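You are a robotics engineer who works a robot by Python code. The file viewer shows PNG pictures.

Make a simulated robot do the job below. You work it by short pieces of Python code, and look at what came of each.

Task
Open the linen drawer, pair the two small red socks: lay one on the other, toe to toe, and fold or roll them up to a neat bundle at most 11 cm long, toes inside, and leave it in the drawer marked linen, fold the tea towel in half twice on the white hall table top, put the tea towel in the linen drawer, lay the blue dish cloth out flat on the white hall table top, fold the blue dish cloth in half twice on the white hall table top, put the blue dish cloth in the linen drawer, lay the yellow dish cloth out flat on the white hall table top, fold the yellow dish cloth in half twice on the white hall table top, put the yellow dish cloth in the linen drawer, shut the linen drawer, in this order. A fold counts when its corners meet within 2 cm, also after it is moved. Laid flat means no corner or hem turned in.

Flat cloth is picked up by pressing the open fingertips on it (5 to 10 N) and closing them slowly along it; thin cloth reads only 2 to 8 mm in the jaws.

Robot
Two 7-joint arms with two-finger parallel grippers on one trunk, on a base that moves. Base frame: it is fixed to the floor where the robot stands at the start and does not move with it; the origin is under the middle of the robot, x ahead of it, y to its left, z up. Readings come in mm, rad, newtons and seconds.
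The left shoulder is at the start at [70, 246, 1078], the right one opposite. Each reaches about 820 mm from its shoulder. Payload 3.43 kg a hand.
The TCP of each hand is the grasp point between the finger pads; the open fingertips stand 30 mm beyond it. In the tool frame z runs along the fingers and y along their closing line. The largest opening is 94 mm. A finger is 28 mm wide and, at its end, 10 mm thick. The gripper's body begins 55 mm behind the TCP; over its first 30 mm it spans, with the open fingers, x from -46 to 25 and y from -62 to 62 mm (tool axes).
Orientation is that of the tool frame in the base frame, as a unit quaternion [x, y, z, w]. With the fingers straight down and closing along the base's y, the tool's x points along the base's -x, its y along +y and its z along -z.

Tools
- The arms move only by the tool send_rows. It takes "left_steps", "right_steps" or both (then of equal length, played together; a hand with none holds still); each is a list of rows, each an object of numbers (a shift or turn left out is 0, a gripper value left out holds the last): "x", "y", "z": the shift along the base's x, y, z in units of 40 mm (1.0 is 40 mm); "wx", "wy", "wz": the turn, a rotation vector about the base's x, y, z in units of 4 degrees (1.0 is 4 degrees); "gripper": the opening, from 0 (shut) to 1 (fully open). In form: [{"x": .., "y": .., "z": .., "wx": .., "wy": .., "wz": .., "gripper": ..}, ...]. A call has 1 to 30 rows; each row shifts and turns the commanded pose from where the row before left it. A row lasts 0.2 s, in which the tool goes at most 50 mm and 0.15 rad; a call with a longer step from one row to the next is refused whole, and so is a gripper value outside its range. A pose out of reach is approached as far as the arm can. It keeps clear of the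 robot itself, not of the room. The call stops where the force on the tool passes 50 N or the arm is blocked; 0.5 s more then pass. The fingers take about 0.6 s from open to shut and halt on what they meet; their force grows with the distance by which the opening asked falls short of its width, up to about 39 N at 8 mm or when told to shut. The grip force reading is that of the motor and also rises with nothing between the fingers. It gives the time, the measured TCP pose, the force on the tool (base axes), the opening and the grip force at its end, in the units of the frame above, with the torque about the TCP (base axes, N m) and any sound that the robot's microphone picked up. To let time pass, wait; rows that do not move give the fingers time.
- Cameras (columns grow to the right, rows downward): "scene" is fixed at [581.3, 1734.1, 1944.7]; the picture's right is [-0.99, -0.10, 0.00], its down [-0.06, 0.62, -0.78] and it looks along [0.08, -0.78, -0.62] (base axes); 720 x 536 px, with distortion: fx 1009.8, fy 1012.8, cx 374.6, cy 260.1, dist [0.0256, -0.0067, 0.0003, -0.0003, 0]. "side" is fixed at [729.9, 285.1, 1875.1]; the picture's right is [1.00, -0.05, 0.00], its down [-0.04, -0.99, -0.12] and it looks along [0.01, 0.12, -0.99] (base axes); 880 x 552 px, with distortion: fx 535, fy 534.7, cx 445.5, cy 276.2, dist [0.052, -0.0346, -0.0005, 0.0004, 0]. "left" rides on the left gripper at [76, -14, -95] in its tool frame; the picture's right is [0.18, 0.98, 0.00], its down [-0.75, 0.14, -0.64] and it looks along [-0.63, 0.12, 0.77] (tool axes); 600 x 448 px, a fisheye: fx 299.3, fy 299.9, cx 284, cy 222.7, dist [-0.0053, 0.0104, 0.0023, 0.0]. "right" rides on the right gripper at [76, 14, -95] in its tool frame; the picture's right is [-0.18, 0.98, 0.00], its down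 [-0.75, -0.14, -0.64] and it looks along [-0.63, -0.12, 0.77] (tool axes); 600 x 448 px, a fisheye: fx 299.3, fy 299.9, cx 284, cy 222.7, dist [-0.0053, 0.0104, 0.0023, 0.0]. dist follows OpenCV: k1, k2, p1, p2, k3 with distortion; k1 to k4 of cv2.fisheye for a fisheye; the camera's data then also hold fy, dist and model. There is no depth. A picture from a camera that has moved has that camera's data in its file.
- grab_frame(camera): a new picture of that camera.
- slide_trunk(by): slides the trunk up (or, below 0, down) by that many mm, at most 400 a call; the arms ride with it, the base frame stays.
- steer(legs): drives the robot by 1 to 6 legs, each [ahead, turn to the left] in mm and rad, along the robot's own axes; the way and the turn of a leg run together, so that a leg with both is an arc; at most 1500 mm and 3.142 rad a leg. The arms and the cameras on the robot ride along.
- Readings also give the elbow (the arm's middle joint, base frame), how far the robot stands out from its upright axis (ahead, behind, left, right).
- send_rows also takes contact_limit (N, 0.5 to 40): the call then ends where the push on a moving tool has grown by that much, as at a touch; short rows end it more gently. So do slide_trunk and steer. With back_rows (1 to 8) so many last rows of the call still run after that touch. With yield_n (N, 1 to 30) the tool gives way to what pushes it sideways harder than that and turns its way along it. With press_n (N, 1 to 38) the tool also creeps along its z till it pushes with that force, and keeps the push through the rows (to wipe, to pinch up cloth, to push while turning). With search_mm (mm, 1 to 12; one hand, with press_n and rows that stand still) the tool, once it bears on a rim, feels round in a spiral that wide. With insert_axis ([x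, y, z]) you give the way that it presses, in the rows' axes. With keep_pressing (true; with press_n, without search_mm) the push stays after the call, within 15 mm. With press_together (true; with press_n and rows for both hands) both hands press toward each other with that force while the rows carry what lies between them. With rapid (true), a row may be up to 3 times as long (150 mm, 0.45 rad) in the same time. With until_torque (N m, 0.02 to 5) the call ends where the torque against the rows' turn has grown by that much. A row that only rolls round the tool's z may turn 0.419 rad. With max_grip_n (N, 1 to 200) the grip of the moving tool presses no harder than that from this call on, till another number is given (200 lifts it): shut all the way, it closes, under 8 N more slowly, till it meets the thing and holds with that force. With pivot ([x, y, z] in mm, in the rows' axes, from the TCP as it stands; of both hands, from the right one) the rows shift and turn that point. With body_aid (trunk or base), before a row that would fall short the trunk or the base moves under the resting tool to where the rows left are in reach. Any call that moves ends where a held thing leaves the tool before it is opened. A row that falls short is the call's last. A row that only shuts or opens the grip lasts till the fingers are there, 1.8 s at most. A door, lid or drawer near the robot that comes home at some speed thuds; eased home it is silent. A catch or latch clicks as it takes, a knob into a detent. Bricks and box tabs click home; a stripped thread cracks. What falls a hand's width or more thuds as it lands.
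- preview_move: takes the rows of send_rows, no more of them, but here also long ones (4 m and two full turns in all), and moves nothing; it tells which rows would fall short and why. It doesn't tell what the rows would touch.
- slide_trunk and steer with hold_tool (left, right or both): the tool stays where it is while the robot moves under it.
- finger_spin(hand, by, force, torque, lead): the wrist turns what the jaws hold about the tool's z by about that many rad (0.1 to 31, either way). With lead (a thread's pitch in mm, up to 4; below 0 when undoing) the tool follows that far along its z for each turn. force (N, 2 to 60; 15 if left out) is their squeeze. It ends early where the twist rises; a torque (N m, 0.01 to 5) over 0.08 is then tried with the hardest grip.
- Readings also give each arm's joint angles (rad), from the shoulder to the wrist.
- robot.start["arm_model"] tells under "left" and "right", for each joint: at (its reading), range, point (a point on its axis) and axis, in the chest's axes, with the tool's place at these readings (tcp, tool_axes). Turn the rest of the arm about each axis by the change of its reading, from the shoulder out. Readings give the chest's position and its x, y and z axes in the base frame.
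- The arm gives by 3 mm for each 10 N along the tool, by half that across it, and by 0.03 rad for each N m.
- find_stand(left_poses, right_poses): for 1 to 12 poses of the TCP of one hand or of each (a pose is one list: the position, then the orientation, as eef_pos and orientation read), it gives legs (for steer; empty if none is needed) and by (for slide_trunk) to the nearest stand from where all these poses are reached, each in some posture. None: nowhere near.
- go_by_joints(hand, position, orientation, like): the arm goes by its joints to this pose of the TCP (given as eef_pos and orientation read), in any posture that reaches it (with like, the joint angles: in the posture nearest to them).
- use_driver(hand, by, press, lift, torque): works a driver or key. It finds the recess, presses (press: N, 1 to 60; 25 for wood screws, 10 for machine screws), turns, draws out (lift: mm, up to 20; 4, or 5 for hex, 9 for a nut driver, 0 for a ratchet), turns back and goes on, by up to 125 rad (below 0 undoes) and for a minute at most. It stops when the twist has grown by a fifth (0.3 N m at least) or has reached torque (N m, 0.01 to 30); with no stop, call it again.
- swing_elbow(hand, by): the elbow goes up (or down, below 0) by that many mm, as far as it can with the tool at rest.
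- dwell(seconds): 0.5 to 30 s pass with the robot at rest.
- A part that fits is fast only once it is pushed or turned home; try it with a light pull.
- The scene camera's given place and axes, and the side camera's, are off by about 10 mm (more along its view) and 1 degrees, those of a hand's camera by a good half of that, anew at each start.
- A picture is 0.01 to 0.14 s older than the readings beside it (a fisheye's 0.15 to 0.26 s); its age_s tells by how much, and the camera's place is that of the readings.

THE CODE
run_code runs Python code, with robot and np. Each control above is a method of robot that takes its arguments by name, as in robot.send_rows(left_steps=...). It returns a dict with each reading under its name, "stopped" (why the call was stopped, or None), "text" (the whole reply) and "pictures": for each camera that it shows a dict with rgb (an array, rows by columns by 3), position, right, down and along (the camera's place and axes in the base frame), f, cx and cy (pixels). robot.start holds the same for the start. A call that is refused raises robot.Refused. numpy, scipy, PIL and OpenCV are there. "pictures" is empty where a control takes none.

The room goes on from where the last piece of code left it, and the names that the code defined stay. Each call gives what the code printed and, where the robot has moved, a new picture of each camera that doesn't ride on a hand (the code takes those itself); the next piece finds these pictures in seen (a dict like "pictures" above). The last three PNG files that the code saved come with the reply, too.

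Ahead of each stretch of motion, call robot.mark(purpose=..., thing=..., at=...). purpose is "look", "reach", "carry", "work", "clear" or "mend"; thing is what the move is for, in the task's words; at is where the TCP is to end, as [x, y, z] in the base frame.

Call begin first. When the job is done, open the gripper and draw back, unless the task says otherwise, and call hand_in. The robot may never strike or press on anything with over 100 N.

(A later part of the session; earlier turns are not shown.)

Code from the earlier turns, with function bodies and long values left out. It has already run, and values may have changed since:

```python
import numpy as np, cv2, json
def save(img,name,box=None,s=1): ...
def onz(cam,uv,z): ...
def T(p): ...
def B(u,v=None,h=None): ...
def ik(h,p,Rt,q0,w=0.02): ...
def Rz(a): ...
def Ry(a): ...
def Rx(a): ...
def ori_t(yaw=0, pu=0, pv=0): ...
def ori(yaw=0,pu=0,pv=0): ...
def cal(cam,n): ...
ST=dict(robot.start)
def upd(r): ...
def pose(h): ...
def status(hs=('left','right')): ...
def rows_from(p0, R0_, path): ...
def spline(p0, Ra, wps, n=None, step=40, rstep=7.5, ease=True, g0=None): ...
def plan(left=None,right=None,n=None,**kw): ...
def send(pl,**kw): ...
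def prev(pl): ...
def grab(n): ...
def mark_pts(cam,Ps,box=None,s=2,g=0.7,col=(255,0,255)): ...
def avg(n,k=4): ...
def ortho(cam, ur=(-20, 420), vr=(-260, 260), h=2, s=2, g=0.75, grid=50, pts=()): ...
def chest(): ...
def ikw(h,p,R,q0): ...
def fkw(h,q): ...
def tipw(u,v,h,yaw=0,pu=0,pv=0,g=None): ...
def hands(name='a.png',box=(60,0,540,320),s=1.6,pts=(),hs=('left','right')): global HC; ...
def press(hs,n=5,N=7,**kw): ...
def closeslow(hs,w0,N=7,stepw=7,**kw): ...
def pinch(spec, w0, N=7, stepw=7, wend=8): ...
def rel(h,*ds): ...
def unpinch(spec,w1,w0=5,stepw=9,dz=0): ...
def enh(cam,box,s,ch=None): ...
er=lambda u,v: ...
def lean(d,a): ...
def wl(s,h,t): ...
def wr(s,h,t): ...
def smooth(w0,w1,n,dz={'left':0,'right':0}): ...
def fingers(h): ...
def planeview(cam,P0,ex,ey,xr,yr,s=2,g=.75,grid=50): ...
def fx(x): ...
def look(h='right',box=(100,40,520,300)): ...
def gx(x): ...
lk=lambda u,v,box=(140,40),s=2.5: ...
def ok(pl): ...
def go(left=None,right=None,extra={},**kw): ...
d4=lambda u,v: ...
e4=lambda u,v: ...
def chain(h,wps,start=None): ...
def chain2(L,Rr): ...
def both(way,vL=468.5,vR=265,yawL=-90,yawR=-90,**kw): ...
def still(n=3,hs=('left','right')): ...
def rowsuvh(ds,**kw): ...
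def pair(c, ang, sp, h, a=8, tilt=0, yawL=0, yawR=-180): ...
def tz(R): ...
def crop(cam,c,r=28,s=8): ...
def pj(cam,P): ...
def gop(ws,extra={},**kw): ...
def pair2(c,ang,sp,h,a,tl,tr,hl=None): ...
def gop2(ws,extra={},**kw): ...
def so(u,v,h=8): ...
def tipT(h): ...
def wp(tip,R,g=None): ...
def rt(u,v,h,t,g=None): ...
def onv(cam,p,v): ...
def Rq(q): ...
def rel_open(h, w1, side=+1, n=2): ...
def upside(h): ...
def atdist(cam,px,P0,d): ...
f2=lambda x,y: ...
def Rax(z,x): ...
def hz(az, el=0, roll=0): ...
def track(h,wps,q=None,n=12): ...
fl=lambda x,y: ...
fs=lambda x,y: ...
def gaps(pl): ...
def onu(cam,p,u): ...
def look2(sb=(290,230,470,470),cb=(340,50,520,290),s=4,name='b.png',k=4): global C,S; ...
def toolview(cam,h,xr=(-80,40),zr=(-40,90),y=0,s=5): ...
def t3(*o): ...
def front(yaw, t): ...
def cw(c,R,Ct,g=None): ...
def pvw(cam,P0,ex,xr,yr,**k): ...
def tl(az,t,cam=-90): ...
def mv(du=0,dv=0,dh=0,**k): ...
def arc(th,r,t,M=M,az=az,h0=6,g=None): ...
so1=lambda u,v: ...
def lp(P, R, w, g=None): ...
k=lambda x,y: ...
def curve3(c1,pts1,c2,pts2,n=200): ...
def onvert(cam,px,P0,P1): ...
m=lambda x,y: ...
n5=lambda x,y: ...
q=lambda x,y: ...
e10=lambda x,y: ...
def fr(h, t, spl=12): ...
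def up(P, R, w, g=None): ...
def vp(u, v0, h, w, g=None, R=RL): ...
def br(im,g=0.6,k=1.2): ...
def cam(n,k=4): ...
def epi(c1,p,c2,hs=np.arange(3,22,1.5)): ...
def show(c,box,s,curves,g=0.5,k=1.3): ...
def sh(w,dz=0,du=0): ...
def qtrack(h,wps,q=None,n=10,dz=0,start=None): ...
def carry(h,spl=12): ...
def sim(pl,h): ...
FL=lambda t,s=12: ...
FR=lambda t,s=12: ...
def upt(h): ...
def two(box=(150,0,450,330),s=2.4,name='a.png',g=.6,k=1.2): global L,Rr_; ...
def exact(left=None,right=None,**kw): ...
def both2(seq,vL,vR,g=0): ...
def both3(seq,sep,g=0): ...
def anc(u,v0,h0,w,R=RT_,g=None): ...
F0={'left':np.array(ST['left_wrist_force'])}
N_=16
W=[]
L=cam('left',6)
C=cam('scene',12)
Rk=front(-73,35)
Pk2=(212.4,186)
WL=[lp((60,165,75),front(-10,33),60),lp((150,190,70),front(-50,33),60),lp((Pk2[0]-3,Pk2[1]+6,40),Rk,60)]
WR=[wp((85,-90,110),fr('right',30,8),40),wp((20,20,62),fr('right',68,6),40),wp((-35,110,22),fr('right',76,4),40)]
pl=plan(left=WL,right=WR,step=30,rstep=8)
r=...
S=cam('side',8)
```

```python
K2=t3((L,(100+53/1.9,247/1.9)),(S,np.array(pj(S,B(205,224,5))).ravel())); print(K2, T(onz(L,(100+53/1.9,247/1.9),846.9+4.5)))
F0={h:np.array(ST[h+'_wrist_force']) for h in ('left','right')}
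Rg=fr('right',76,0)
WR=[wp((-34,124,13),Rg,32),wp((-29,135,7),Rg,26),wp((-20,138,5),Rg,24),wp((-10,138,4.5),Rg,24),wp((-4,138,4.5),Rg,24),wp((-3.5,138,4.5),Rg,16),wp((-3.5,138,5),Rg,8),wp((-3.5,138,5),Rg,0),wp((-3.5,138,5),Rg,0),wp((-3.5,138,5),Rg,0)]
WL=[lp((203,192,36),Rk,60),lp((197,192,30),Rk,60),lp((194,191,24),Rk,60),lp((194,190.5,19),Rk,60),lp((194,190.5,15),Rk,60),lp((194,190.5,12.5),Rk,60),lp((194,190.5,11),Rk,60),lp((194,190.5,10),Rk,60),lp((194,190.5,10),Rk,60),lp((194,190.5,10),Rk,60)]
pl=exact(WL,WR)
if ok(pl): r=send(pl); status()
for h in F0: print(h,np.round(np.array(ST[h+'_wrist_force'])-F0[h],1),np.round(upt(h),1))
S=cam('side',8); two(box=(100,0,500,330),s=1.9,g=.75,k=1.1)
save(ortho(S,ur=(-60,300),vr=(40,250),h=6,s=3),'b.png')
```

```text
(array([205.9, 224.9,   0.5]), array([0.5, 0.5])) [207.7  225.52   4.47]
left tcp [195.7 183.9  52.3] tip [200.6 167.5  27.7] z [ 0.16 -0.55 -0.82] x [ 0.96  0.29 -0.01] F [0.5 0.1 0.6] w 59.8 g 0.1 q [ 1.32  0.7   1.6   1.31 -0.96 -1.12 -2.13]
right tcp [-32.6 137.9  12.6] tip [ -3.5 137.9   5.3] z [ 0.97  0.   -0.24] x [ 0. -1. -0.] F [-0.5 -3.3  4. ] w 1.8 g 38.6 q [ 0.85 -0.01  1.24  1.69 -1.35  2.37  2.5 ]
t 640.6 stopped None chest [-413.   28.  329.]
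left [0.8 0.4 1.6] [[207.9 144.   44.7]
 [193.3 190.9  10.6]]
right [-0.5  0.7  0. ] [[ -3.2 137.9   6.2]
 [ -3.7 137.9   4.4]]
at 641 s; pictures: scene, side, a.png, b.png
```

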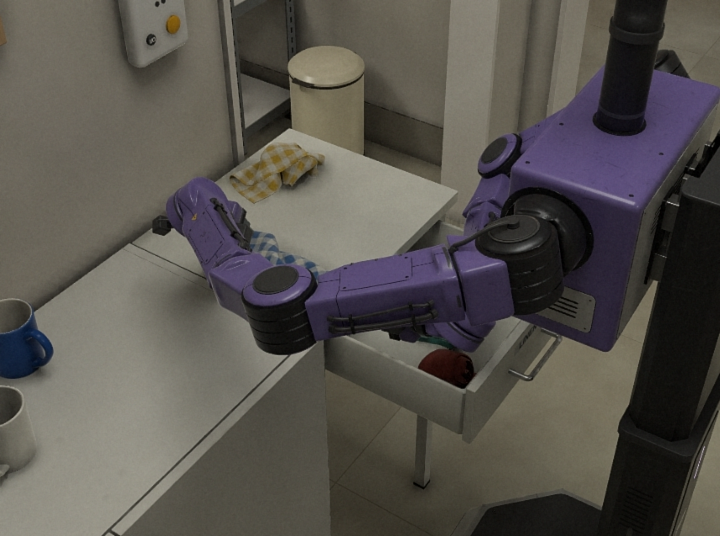

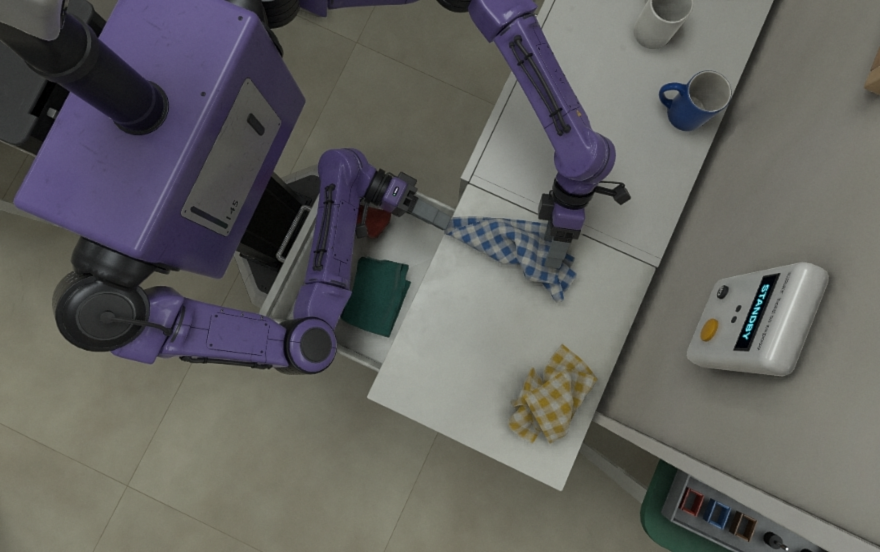

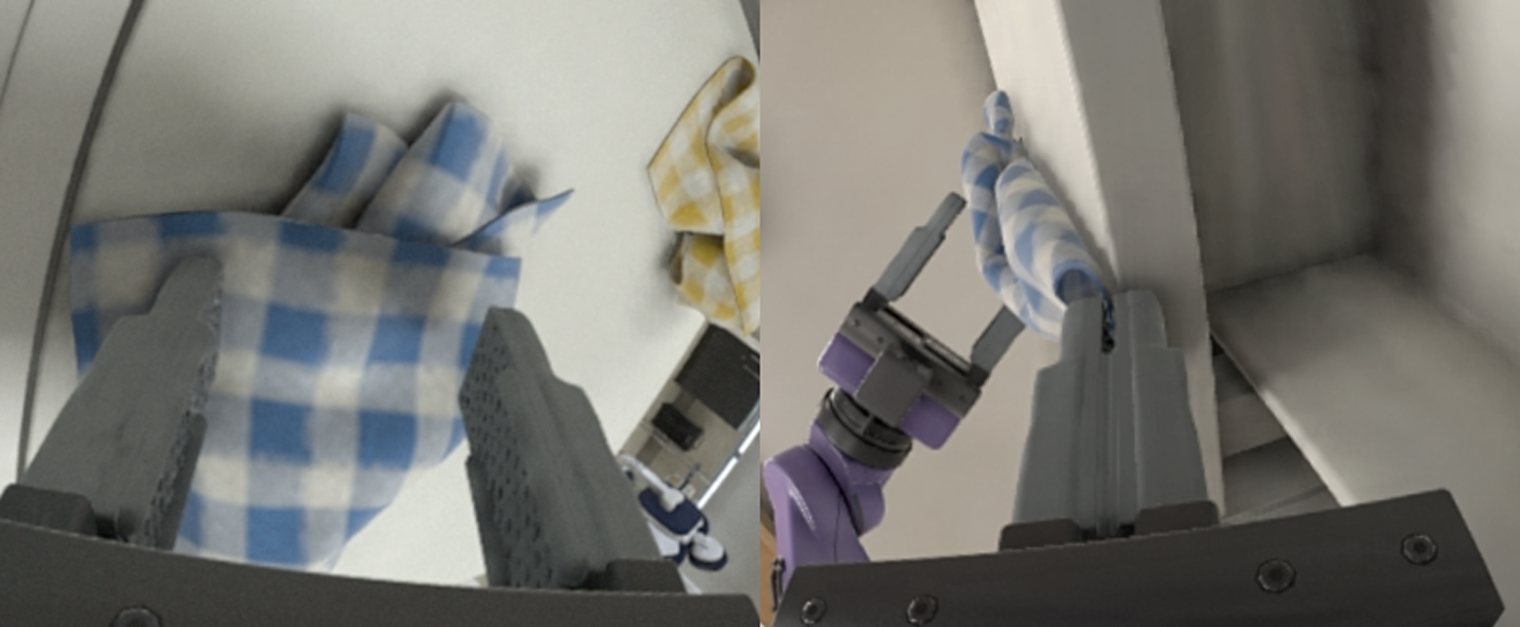

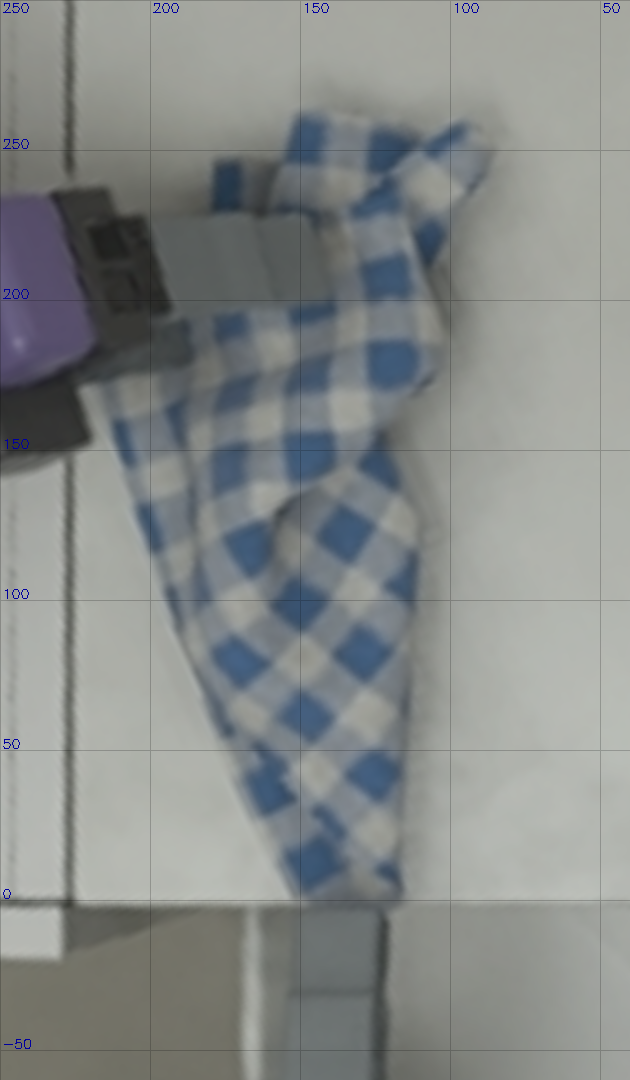

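```python
print(np.abs(hz(0,14,90)-fr('right',76,0)).max())
from scipy.interpolate import PchipInterpolator as PI
N_=29
ts=np.linspace(0,1,N_+1)[1:]
kt=[0,0.12,0.3,0.6,0.85,1]
cu=PI(kt,[191,190,172,102,38,16]); cv=PI(kt,[198.7,198.5,196,190,186,185]); caz=PI(kt,[-73,-69,-48,-17,2,8])
ru=PI(kt,[-3.5,-2,22,42,38,32]); rv=PI(kt,[137.9,128,62,2,-24,-30]); rh=PI(kt,[5.3,42,75,85,72,62])
raz=PI(kt,[0,2,10,28,41,45]); rel_=PI(kt,[14,18,24,27,26,25]); rr=PI([0,0.08,0.92,1],[90,86,-86,-90])
WL=[];WR=[]
for t in ts:
    a=float(caz(t)); d=np.array([np.cos(np.radians(a)),np.sin(np.radians(a))])
    c=np.array([float(cu(t)),float(cv(t))]); P=c+8.2*d
    WL.append(lp((P[0],P[1],10.0+0.9*t),front(a,35),60))
    WR.append(wp((float(ru(t)),float(rv(t)),float(rh(t))),hz(float(raz(t)),float(rel_(t)),float(np.interp(t,[0,0.07,0.96,1],[90,87,-88,-90]))),0))
    k2=c-21*d+24*np.array([-d[1],d[0]])
    print(round(float(np.linalg.norm([k2[0]-ru(t),k2[1]-rv(t),5-rh(t)]))),end=' ')
pl=exact(WL,WR)
print(max(np.linalg.norm([r_.get(k,0) for k in ('wx','wy','wz')]) for r_ in pl['right_steps'])*4, ok(pl), gaps(pl))
o=qtrack('right',WR,n=1);print(o[::4])
```

```text
1.1102230246251565e-16
229 230 231 233 233 233 235 236 237 236 236 235 235 234 234 235 236 237 238 239 240 241 242 243 244 245 245 246 246 8.003560586139576 True [193. 192. 192. 192. 191. 190. 189. 190. 191. 190. 190. 189. 188. 187. 187. 187. 188. 190. 191. 192. 194. 195. 197. 199. 200. 201. 203. 204. 205.]
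[(array([ 0.73,  0.04,  1.37,  1.74, -1.41,  2.28,  2.39]), 0.0), (array([ 0.53,  0.17,  1.63,  1.97, -1.38,  2.07,  1.84]), 0.0), (array([ 0.66,  0.45,  1.68,  2.23, -1.04,  1.93,  1.41]), 0.0), (array([ 0.91,  0.7 ,  1.56,  2.35, -0.7 ,  1.68,  1.15]), 0.0), (array([ 1.17,  0.89,  1.38,  2.42, -0.46,  1.33,  0.86]), 0.0), (array([ 1.36,  1.03,  1.19,  2.43, -0.4 ,  1.01,  0.54]), 0.0), (array([ 1.49,  1.1 ,  1.02,  2.41, -0.44,  0.78,  0.2 ]), 0.0), (array([ 1.56,  1.12,  0.92,  2.39, -0.55,  0.66, -0.04]), 0.0)]
at 641 s; pictures: scene, side
```

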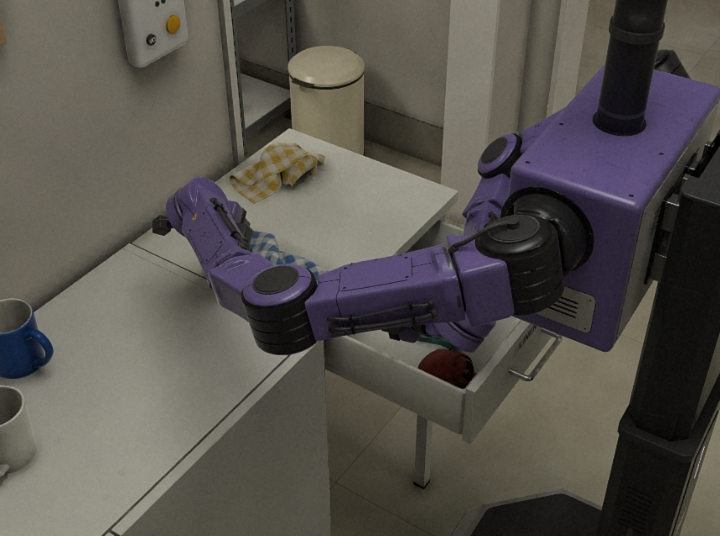

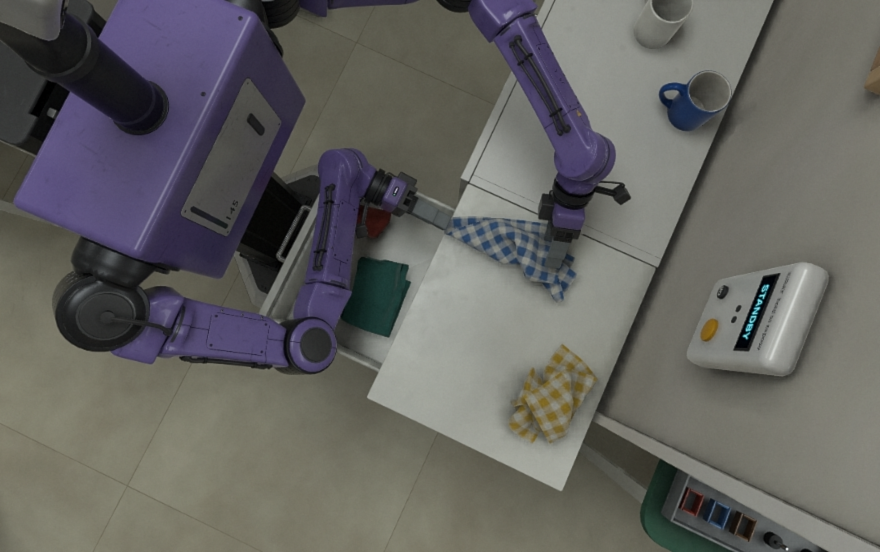

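```python
robot.mark(purpose='work',thing='blue dish cloth',at=[float(x) for x in WR[-1][0]])
r=send({k:v[:16] for k,v in pl.items()}); status()
for h in F0: print(h,np.round(np.array(ST[h+'_wrist_force'])-F0[h],1),np.round(upt(h),1))
two(box=(0,0,600,340),s=1.4,g=.75,k=1.1)
```

```text
left tcp [128.7 184.7  52.3] tip [145.  178.5  27.8] z [ 0.54 -0.21 -0.82] x [0.36 0.93 0.  ] F [ 1.8 -1.   3. ] w 59.4 g 0.0 q [ 1.44  0.89  1.37  1.95 -1.99 -1.02 -0.38]
right tcp [17.1 -2.9 98.8] tip [41.3  8.5 85.3] z [ 0.81  0.38 -0.45] x [0.35 0.31 0.88] F [ 0.4 -1.9  2. ] w 1.8 g 38.8 q [ 1.44  0.78  1.12  2.4  -0.48  1.44  1.16]
t 644.6 stopped None chest [-414.   28.  330.]
left [ 1.5 -1.2  4. ] [[167.5 169.6  45. ]
 [122.4 187.4  10.6]]
right [ 1.   1.5 -2. ] [[41.7  7.7 85.4]
 [40.9  9.3 85.2]]
at 645 s; pictures: scene, side, a.png
```

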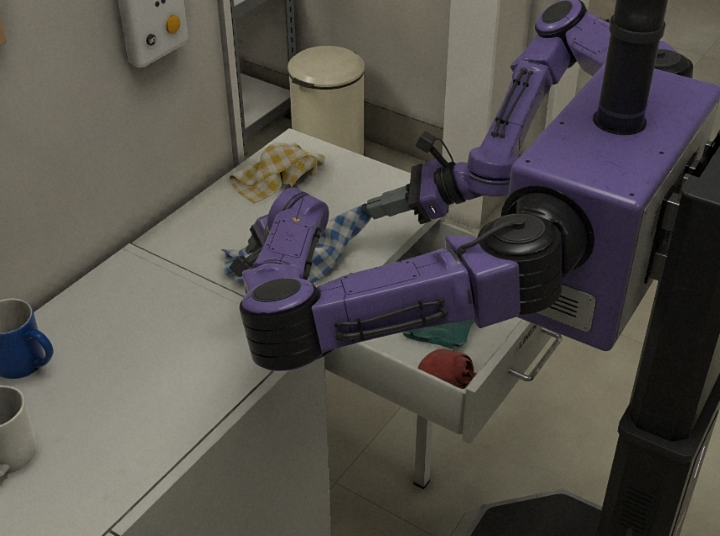

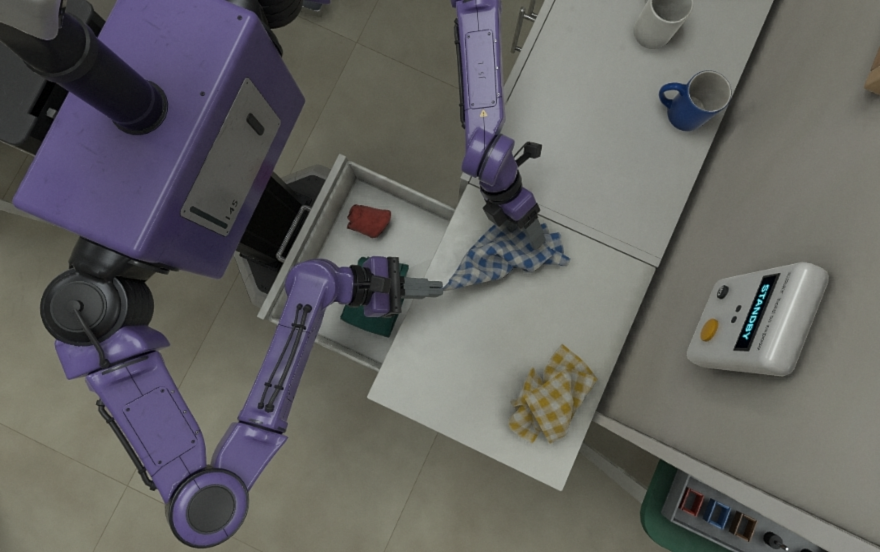

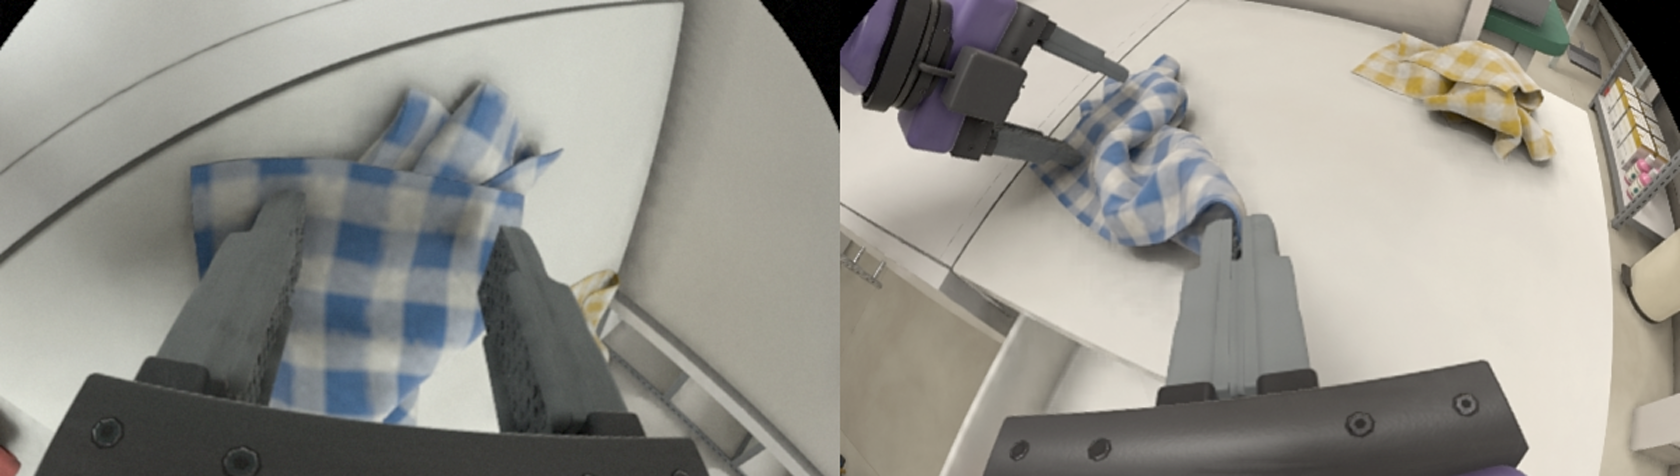

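```python
r=send({k:v[16:] for k,v in pl.items()}); status()
for h in F0: print(h,np.round(np.array(ST[h+'_wrist_force'])-F0[h],1),np.round(upt(h),1))
two(box=(0,0,600,340),s=1.4,g=.75,k=1.1)
S=cam('side',8);save(ortho(S,ur=(-60,260),vr=(-80,280),h=6,s=2.6),'b.png')
```

```text
left tcp [ 31.3 187.   52.4] tip [ 48.5 189.6  27.9] z [ 0.57  0.09 -0.81] x [-0.14  0.99  0.01] F [ 1.7 -0.8  3.9] w 59.4 g 0.0 q [ 1.4   0.87  1.33  2.27 -2.03 -1.67  0.61]
right tcp [ 12.9 -49.7  75.3] tip [ 32.2 -30.5  62.6] z [ 0.64  0.64 -0.42] x [-0.71  0.71 -0.  ] F [ 1.5 -2.3  2.4] w 1.4 g 39.0 q [ 1.84  0.98  0.62  2.39 -0.7   0.75  0.21]
t 647.8 stopped None chest [-413.   28.  329.]
left [ 1.4 -1.   4.9] [[ 72.5 192.9  45.2]
 [ 24.6 186.3  10.7]]
right [ 1.8  0.7 -1.6] [[ 32.4 -30.3  63.2]
 [ 32.  -30.7  61.9]]
at 648 s; pictures: scene, side, a.png, b.png
```

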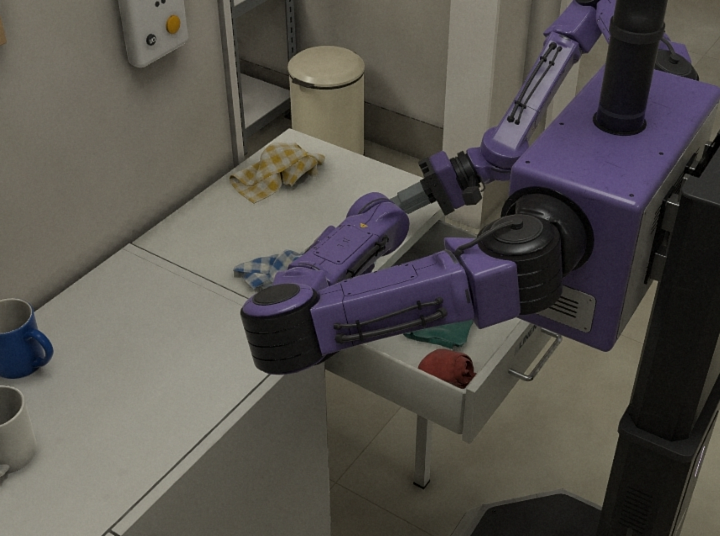

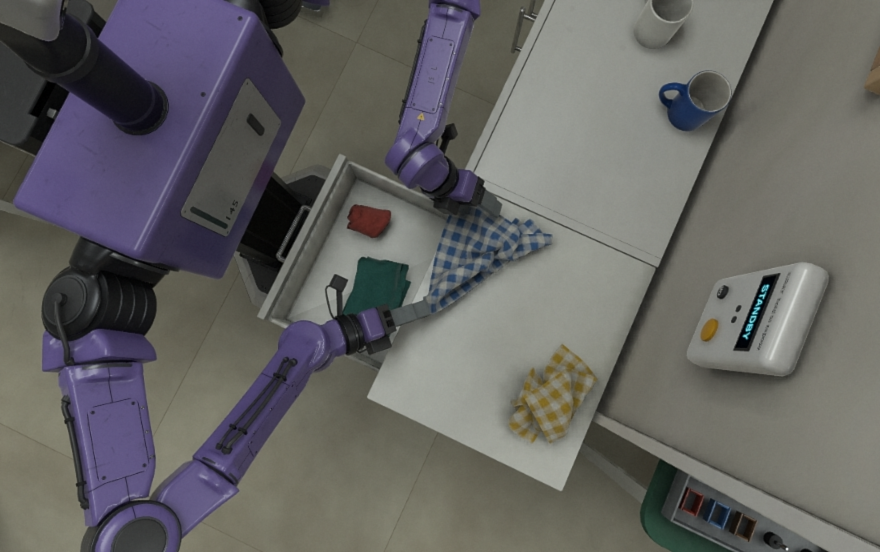

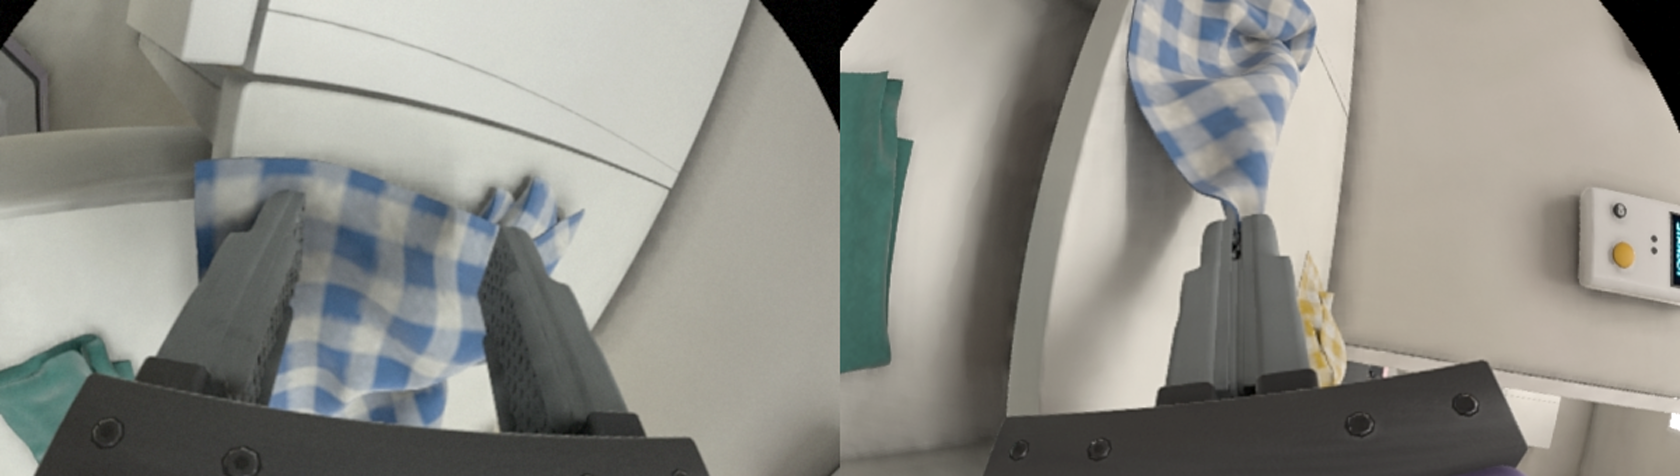

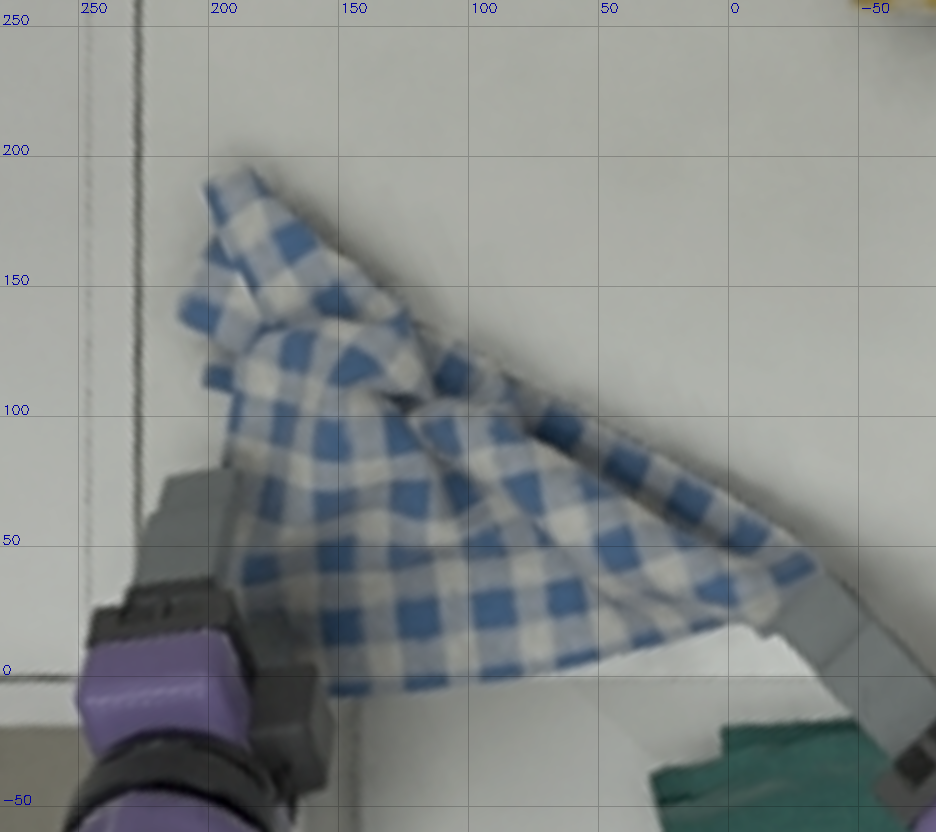

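```python
r=send(dict(left_steps=[mv(-5,0,0),mv(-5,0,0),mv(-3,0,0)]))
seq=[(11,187,16,60,8,35),(6,188,23,56,7,40),(-6,189,26,52,6,47),(-20,190,24,46,4,54),(-32,191,15,40,3,61),(-38,191,3,36,1,68),(-37,191,-7,32,0,73),(-28,191,-11,30,0,76)]
WL=[lp((u,v,h),front(a,t),w) for u,v,h,w,a,t in seq]
pl=exact(WL,None)
if ok(pl):
    robot.mark(purpose='reach',thing='blue dish cloth',at=[float(x) for x in wp((-4,191,5),front(0,76))[0]])
    r=send(pl); status()
two(box=(100,0,500,330),s=1.9,g=.75,k=1.1)
S=cam('side',8);save(ortho(S,ur=(-60,260),vr=(-80,280),h=6,s=2.6),'b.png')
```

```text
8 rows: left hand would fall short: row 4 (row 4: joint 4 at its end (1 is at the shoulder); short by 5.0 mm and 0.017 rad; another posture of the arm reaches the last pose; with body_aid the robot looks for a place from which the rows are in reach)
at 649 s; pictures: scene, side, a.png, b.png
```

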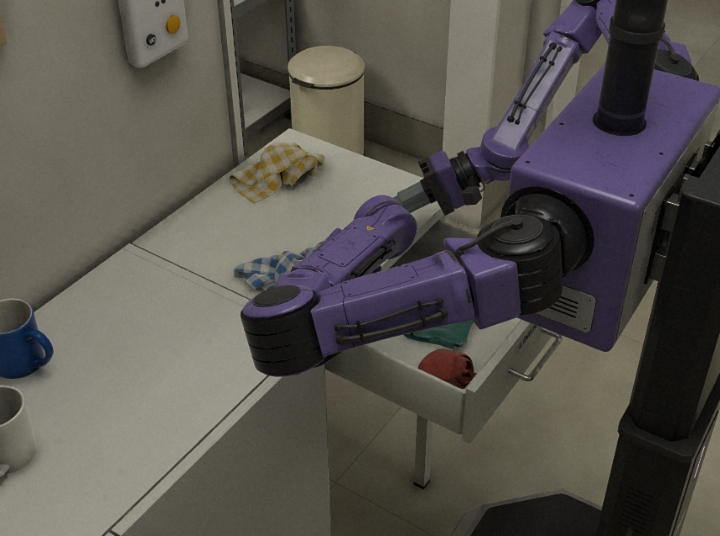

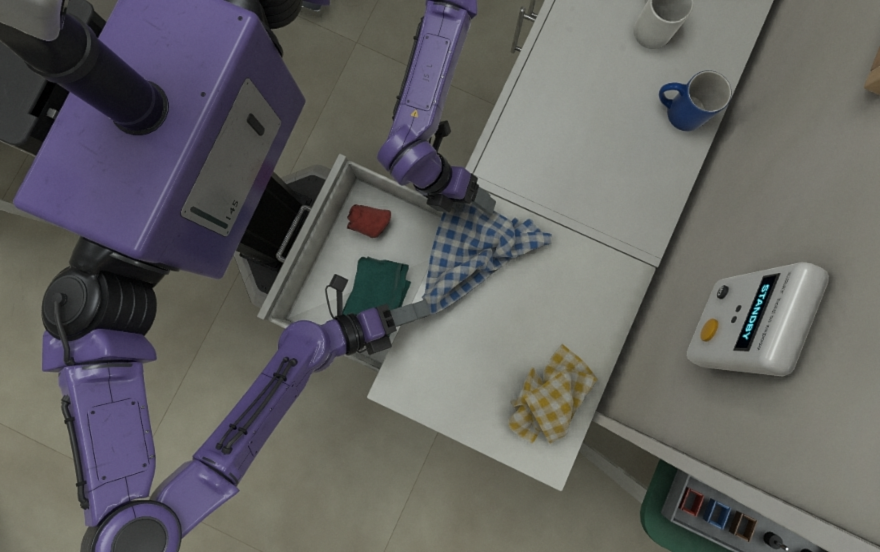

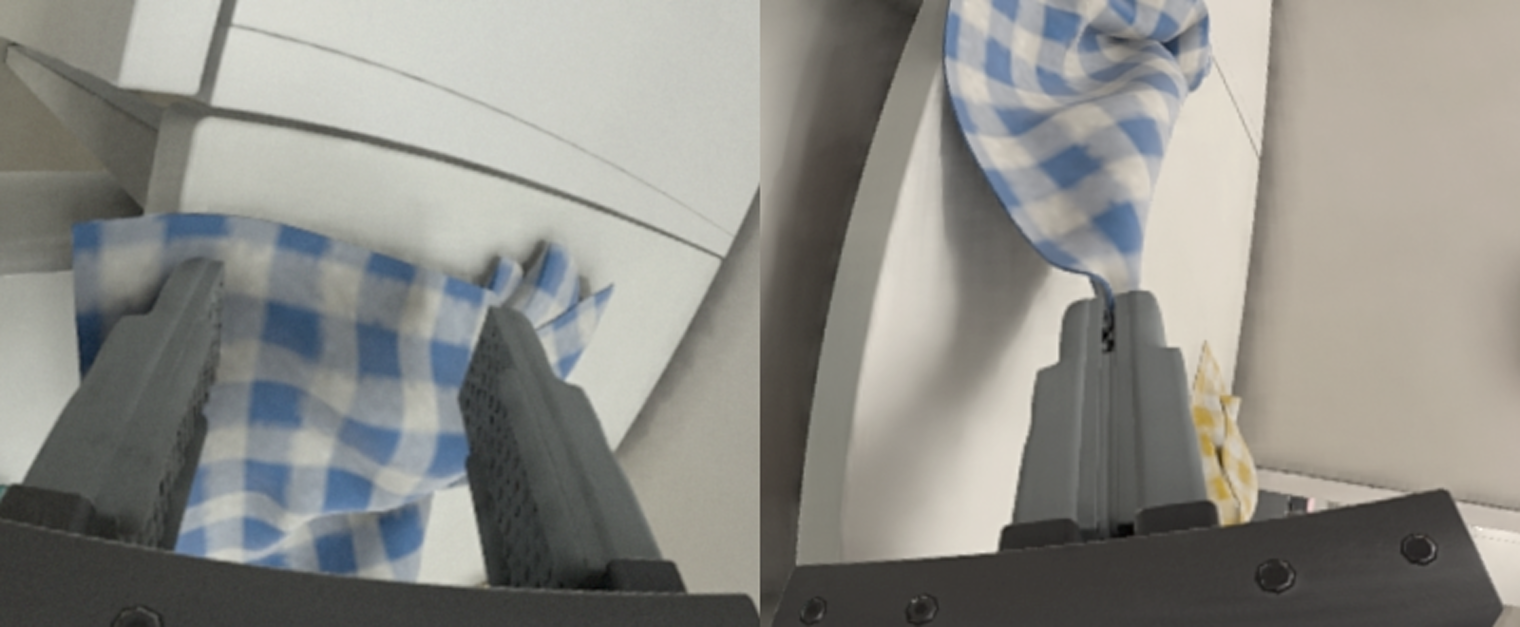

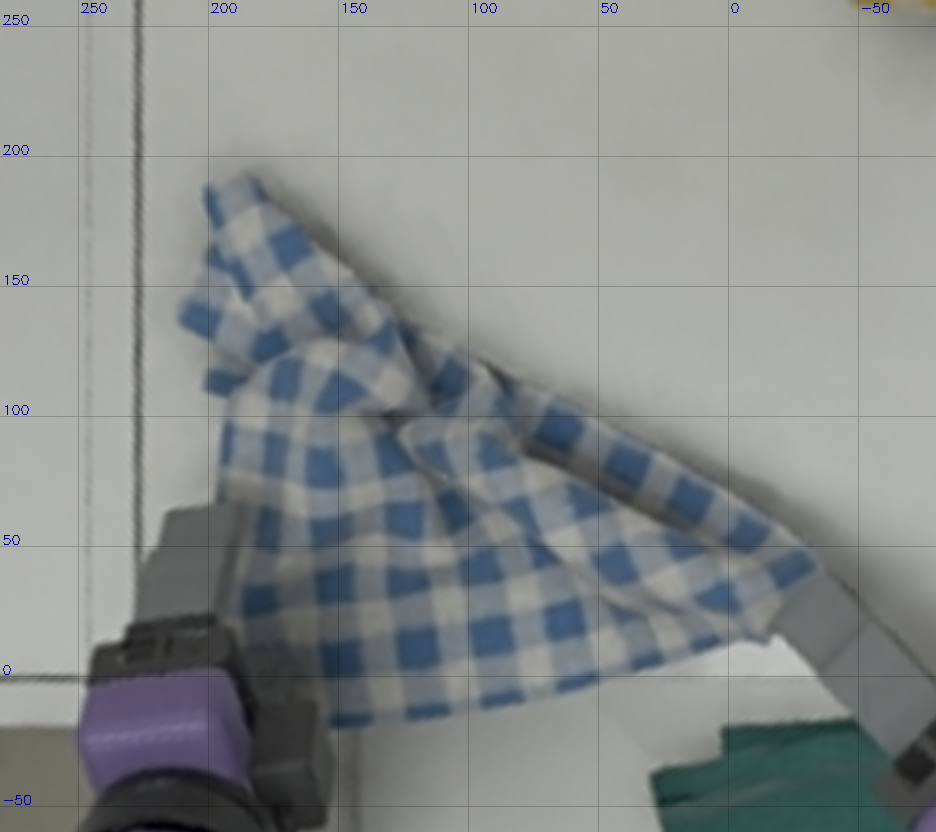

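```python
seq=[(11,187,16,58,10,35),(5,188,21,50,14,39),(-8,189,22,44,17,44),(-22,190,19,38,19,50),(-33,191,11,34,18,57),(-38,191,0,32,14,64),(-37,191,-8,30,9,70),(-28,191,-11,30,4,76)]
WL=[lp((u,v,h),front(a,t),w) for u,v,h,w,a,t in seq]
pl=exact(WL,None)
if ok(pl):
    robot.mark(purpose='reach',thing='blue dish cloth',at=[float(x) for x in wp((-4,191,5),front(0,76))[0]])
    r=send(pl); status()
two(box=(100,0,500,330),s=1.9,g=.75,k=1.1)
S=cam('side',8);save(ortho(S,ur=(-60,260),vr=(-80,280),h=6,s=2.6),'b.png')
```

```text
left tcp [-53.6 189.4   9.5] tip [-24.6 191.3   2.1] z [ 0.97  0.06 -0.25] x [-0.06  1.    0.  ] F [ 2.2 -0.4  0.4] w 29.5 g 0.1 q [ 1.3   0.61  0.68  2.3  -2.71 -2.41  1.57]
right tcp [ 13.3 -49.8  75.2] tip [ 32.5 -30.6  62.5] z [ 0.64  0.64 -0.42] x [-0.71  0.71 -0.  ] F [ 1.2 -2.   2.3] w 1.4 g 38.5 q [ 1.84  0.98  0.62  2.39 -0.7   0.75  0.21]
t 651.2 stopped None chest [-413.   28.  329.]
at 651 s; pictures: scene, side, a.png, b.png
```

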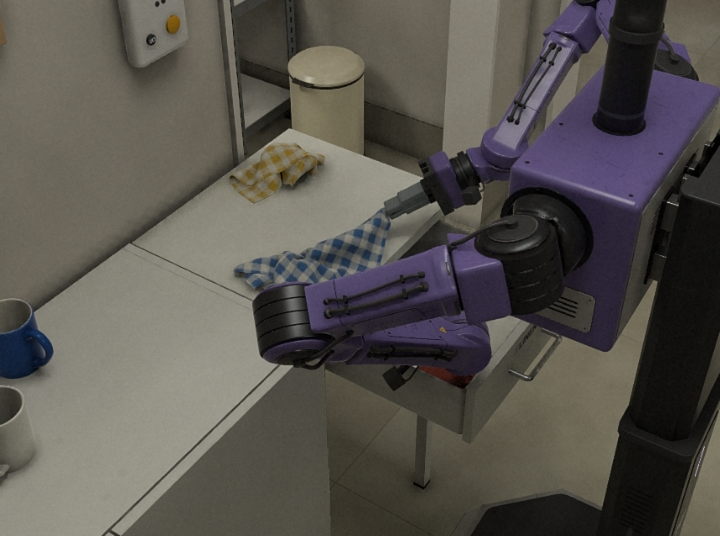

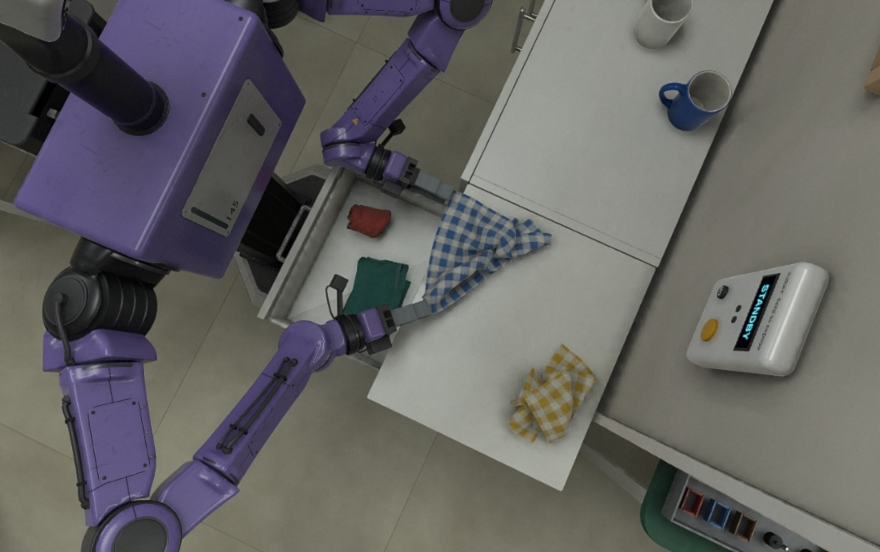

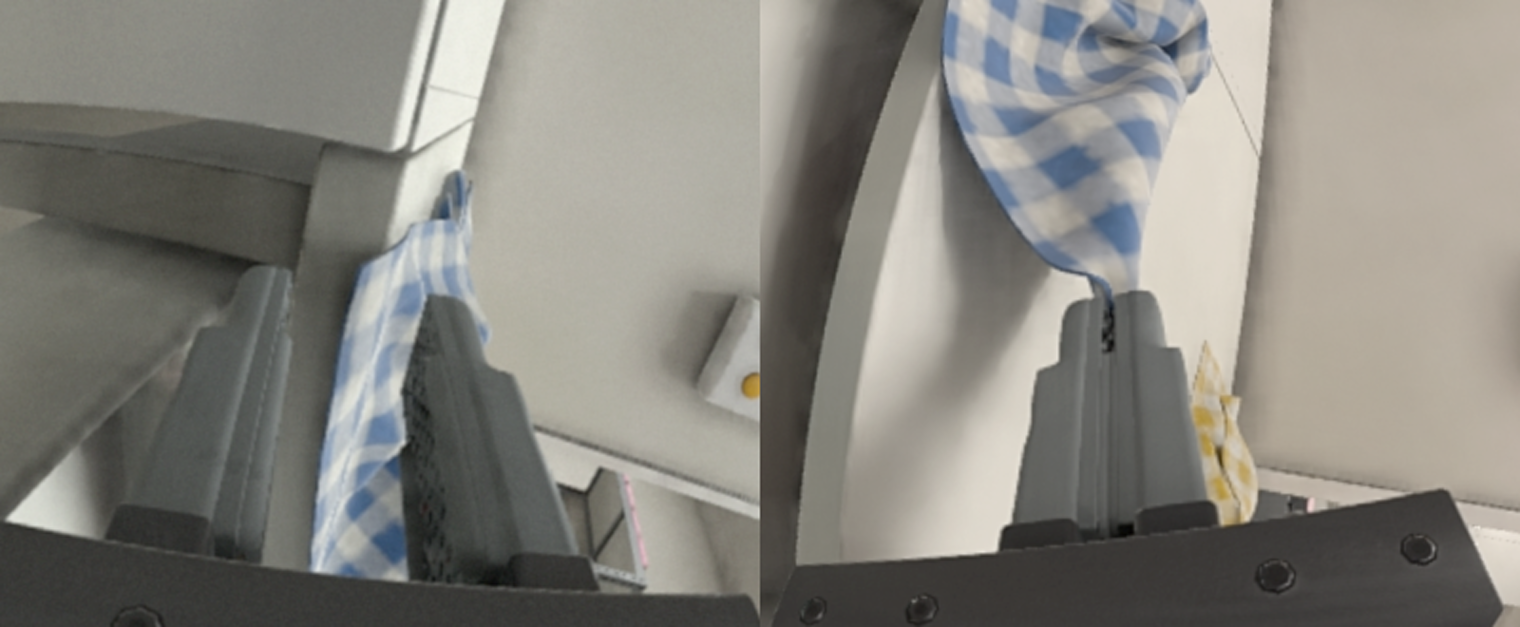

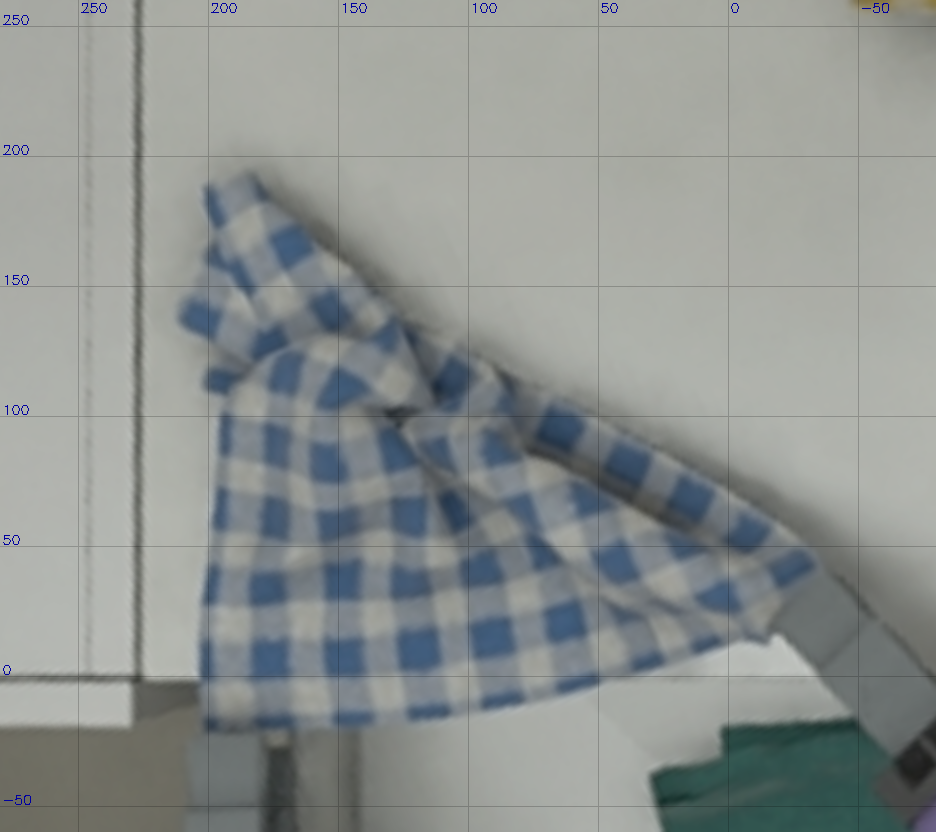

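```python
Rg=front(2,76)
WL=[wp((-15,189,3),Rg,26),wp((-7,188,4),Rg,24),wp((-3.8,188,4.5),Rg,18),wp((-3.8,188,5),Rg,9),wp((-3.8,188,5),Rg,0),wp((-3.8,188,5),Rg,0),wp((-3.8,188,5),Rg,0)]
r=send(exact(WL,None)); status(); print(T(ST['left_elbow']))
FLIP=np.diag([-1.,-1,1])
def frI(t,s): return fr('right',t,s)@FLIP
def hold(u,h,t,vL=211,sep=247.5,sL=0,sR=45,dL=17.5,dR=9.5):
    # u,h: place of the held hem's line; tips lie dL/dR further into the cloth
    a=np.radians(t); d=np.array([np.sin(a),-np.cos(a)])
    return wp((u+dL*d[0],vL,h+dL*d[1]),fr('left',t,sL),0), wp((u+dR*d[0],vL-sep,h+dR*d[1]),frI(t,sR),0)
L_=[wp((8,188,22),fr('left',72,-4),0)];R_=[wp((36,-33,70),frI(55,42),0)]
for u,h,t,vL,sep in ((25,65,52,192,232),(60,130,30,198,238),(100,210,15,204,243),(140,275,8,208,245),(170,310,5,211,246)):
    a,b=hold(u,h,t,vL,sep);L_.append(a);R_.append(b)
pl=plan(left=L_,right=R_,step=22,rstep=7); print(len(pl['left_steps']),ok(pl))
two(box=(100,0,500,330),s=1.9,g=.75,k=1.1)
```

```text
left tcp [-33.2 186.6  13. ] tip [ -4.2 187.6   5.7] z [ 0.97  0.03 -0.24] x [-0.03  1.   -0.  ] F [2.4 0.2 1.6] w 1.8 g 39.1 q [ 1.44  0.51  0.59  2.28 -2.62 -2.36  1.66]
right tcp [ 13.  -49.6  75.3] tip [ 32.2 -30.4  62.6] z [ 0.64  0.64 -0.42] x [-0.71  0.71 -0.  ] F [ 0.8 -1.7  1.8] w 1.4 g 38.9 q [ 1.84  0.98  0.62  2.39 -0.7   0.75  0.21]
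t 653.0 stopped None chest [-413.   28.  329.]
[-101.67  412.85  272.07]
20 True
at 653 s; pictures: scene, side, a.png
```

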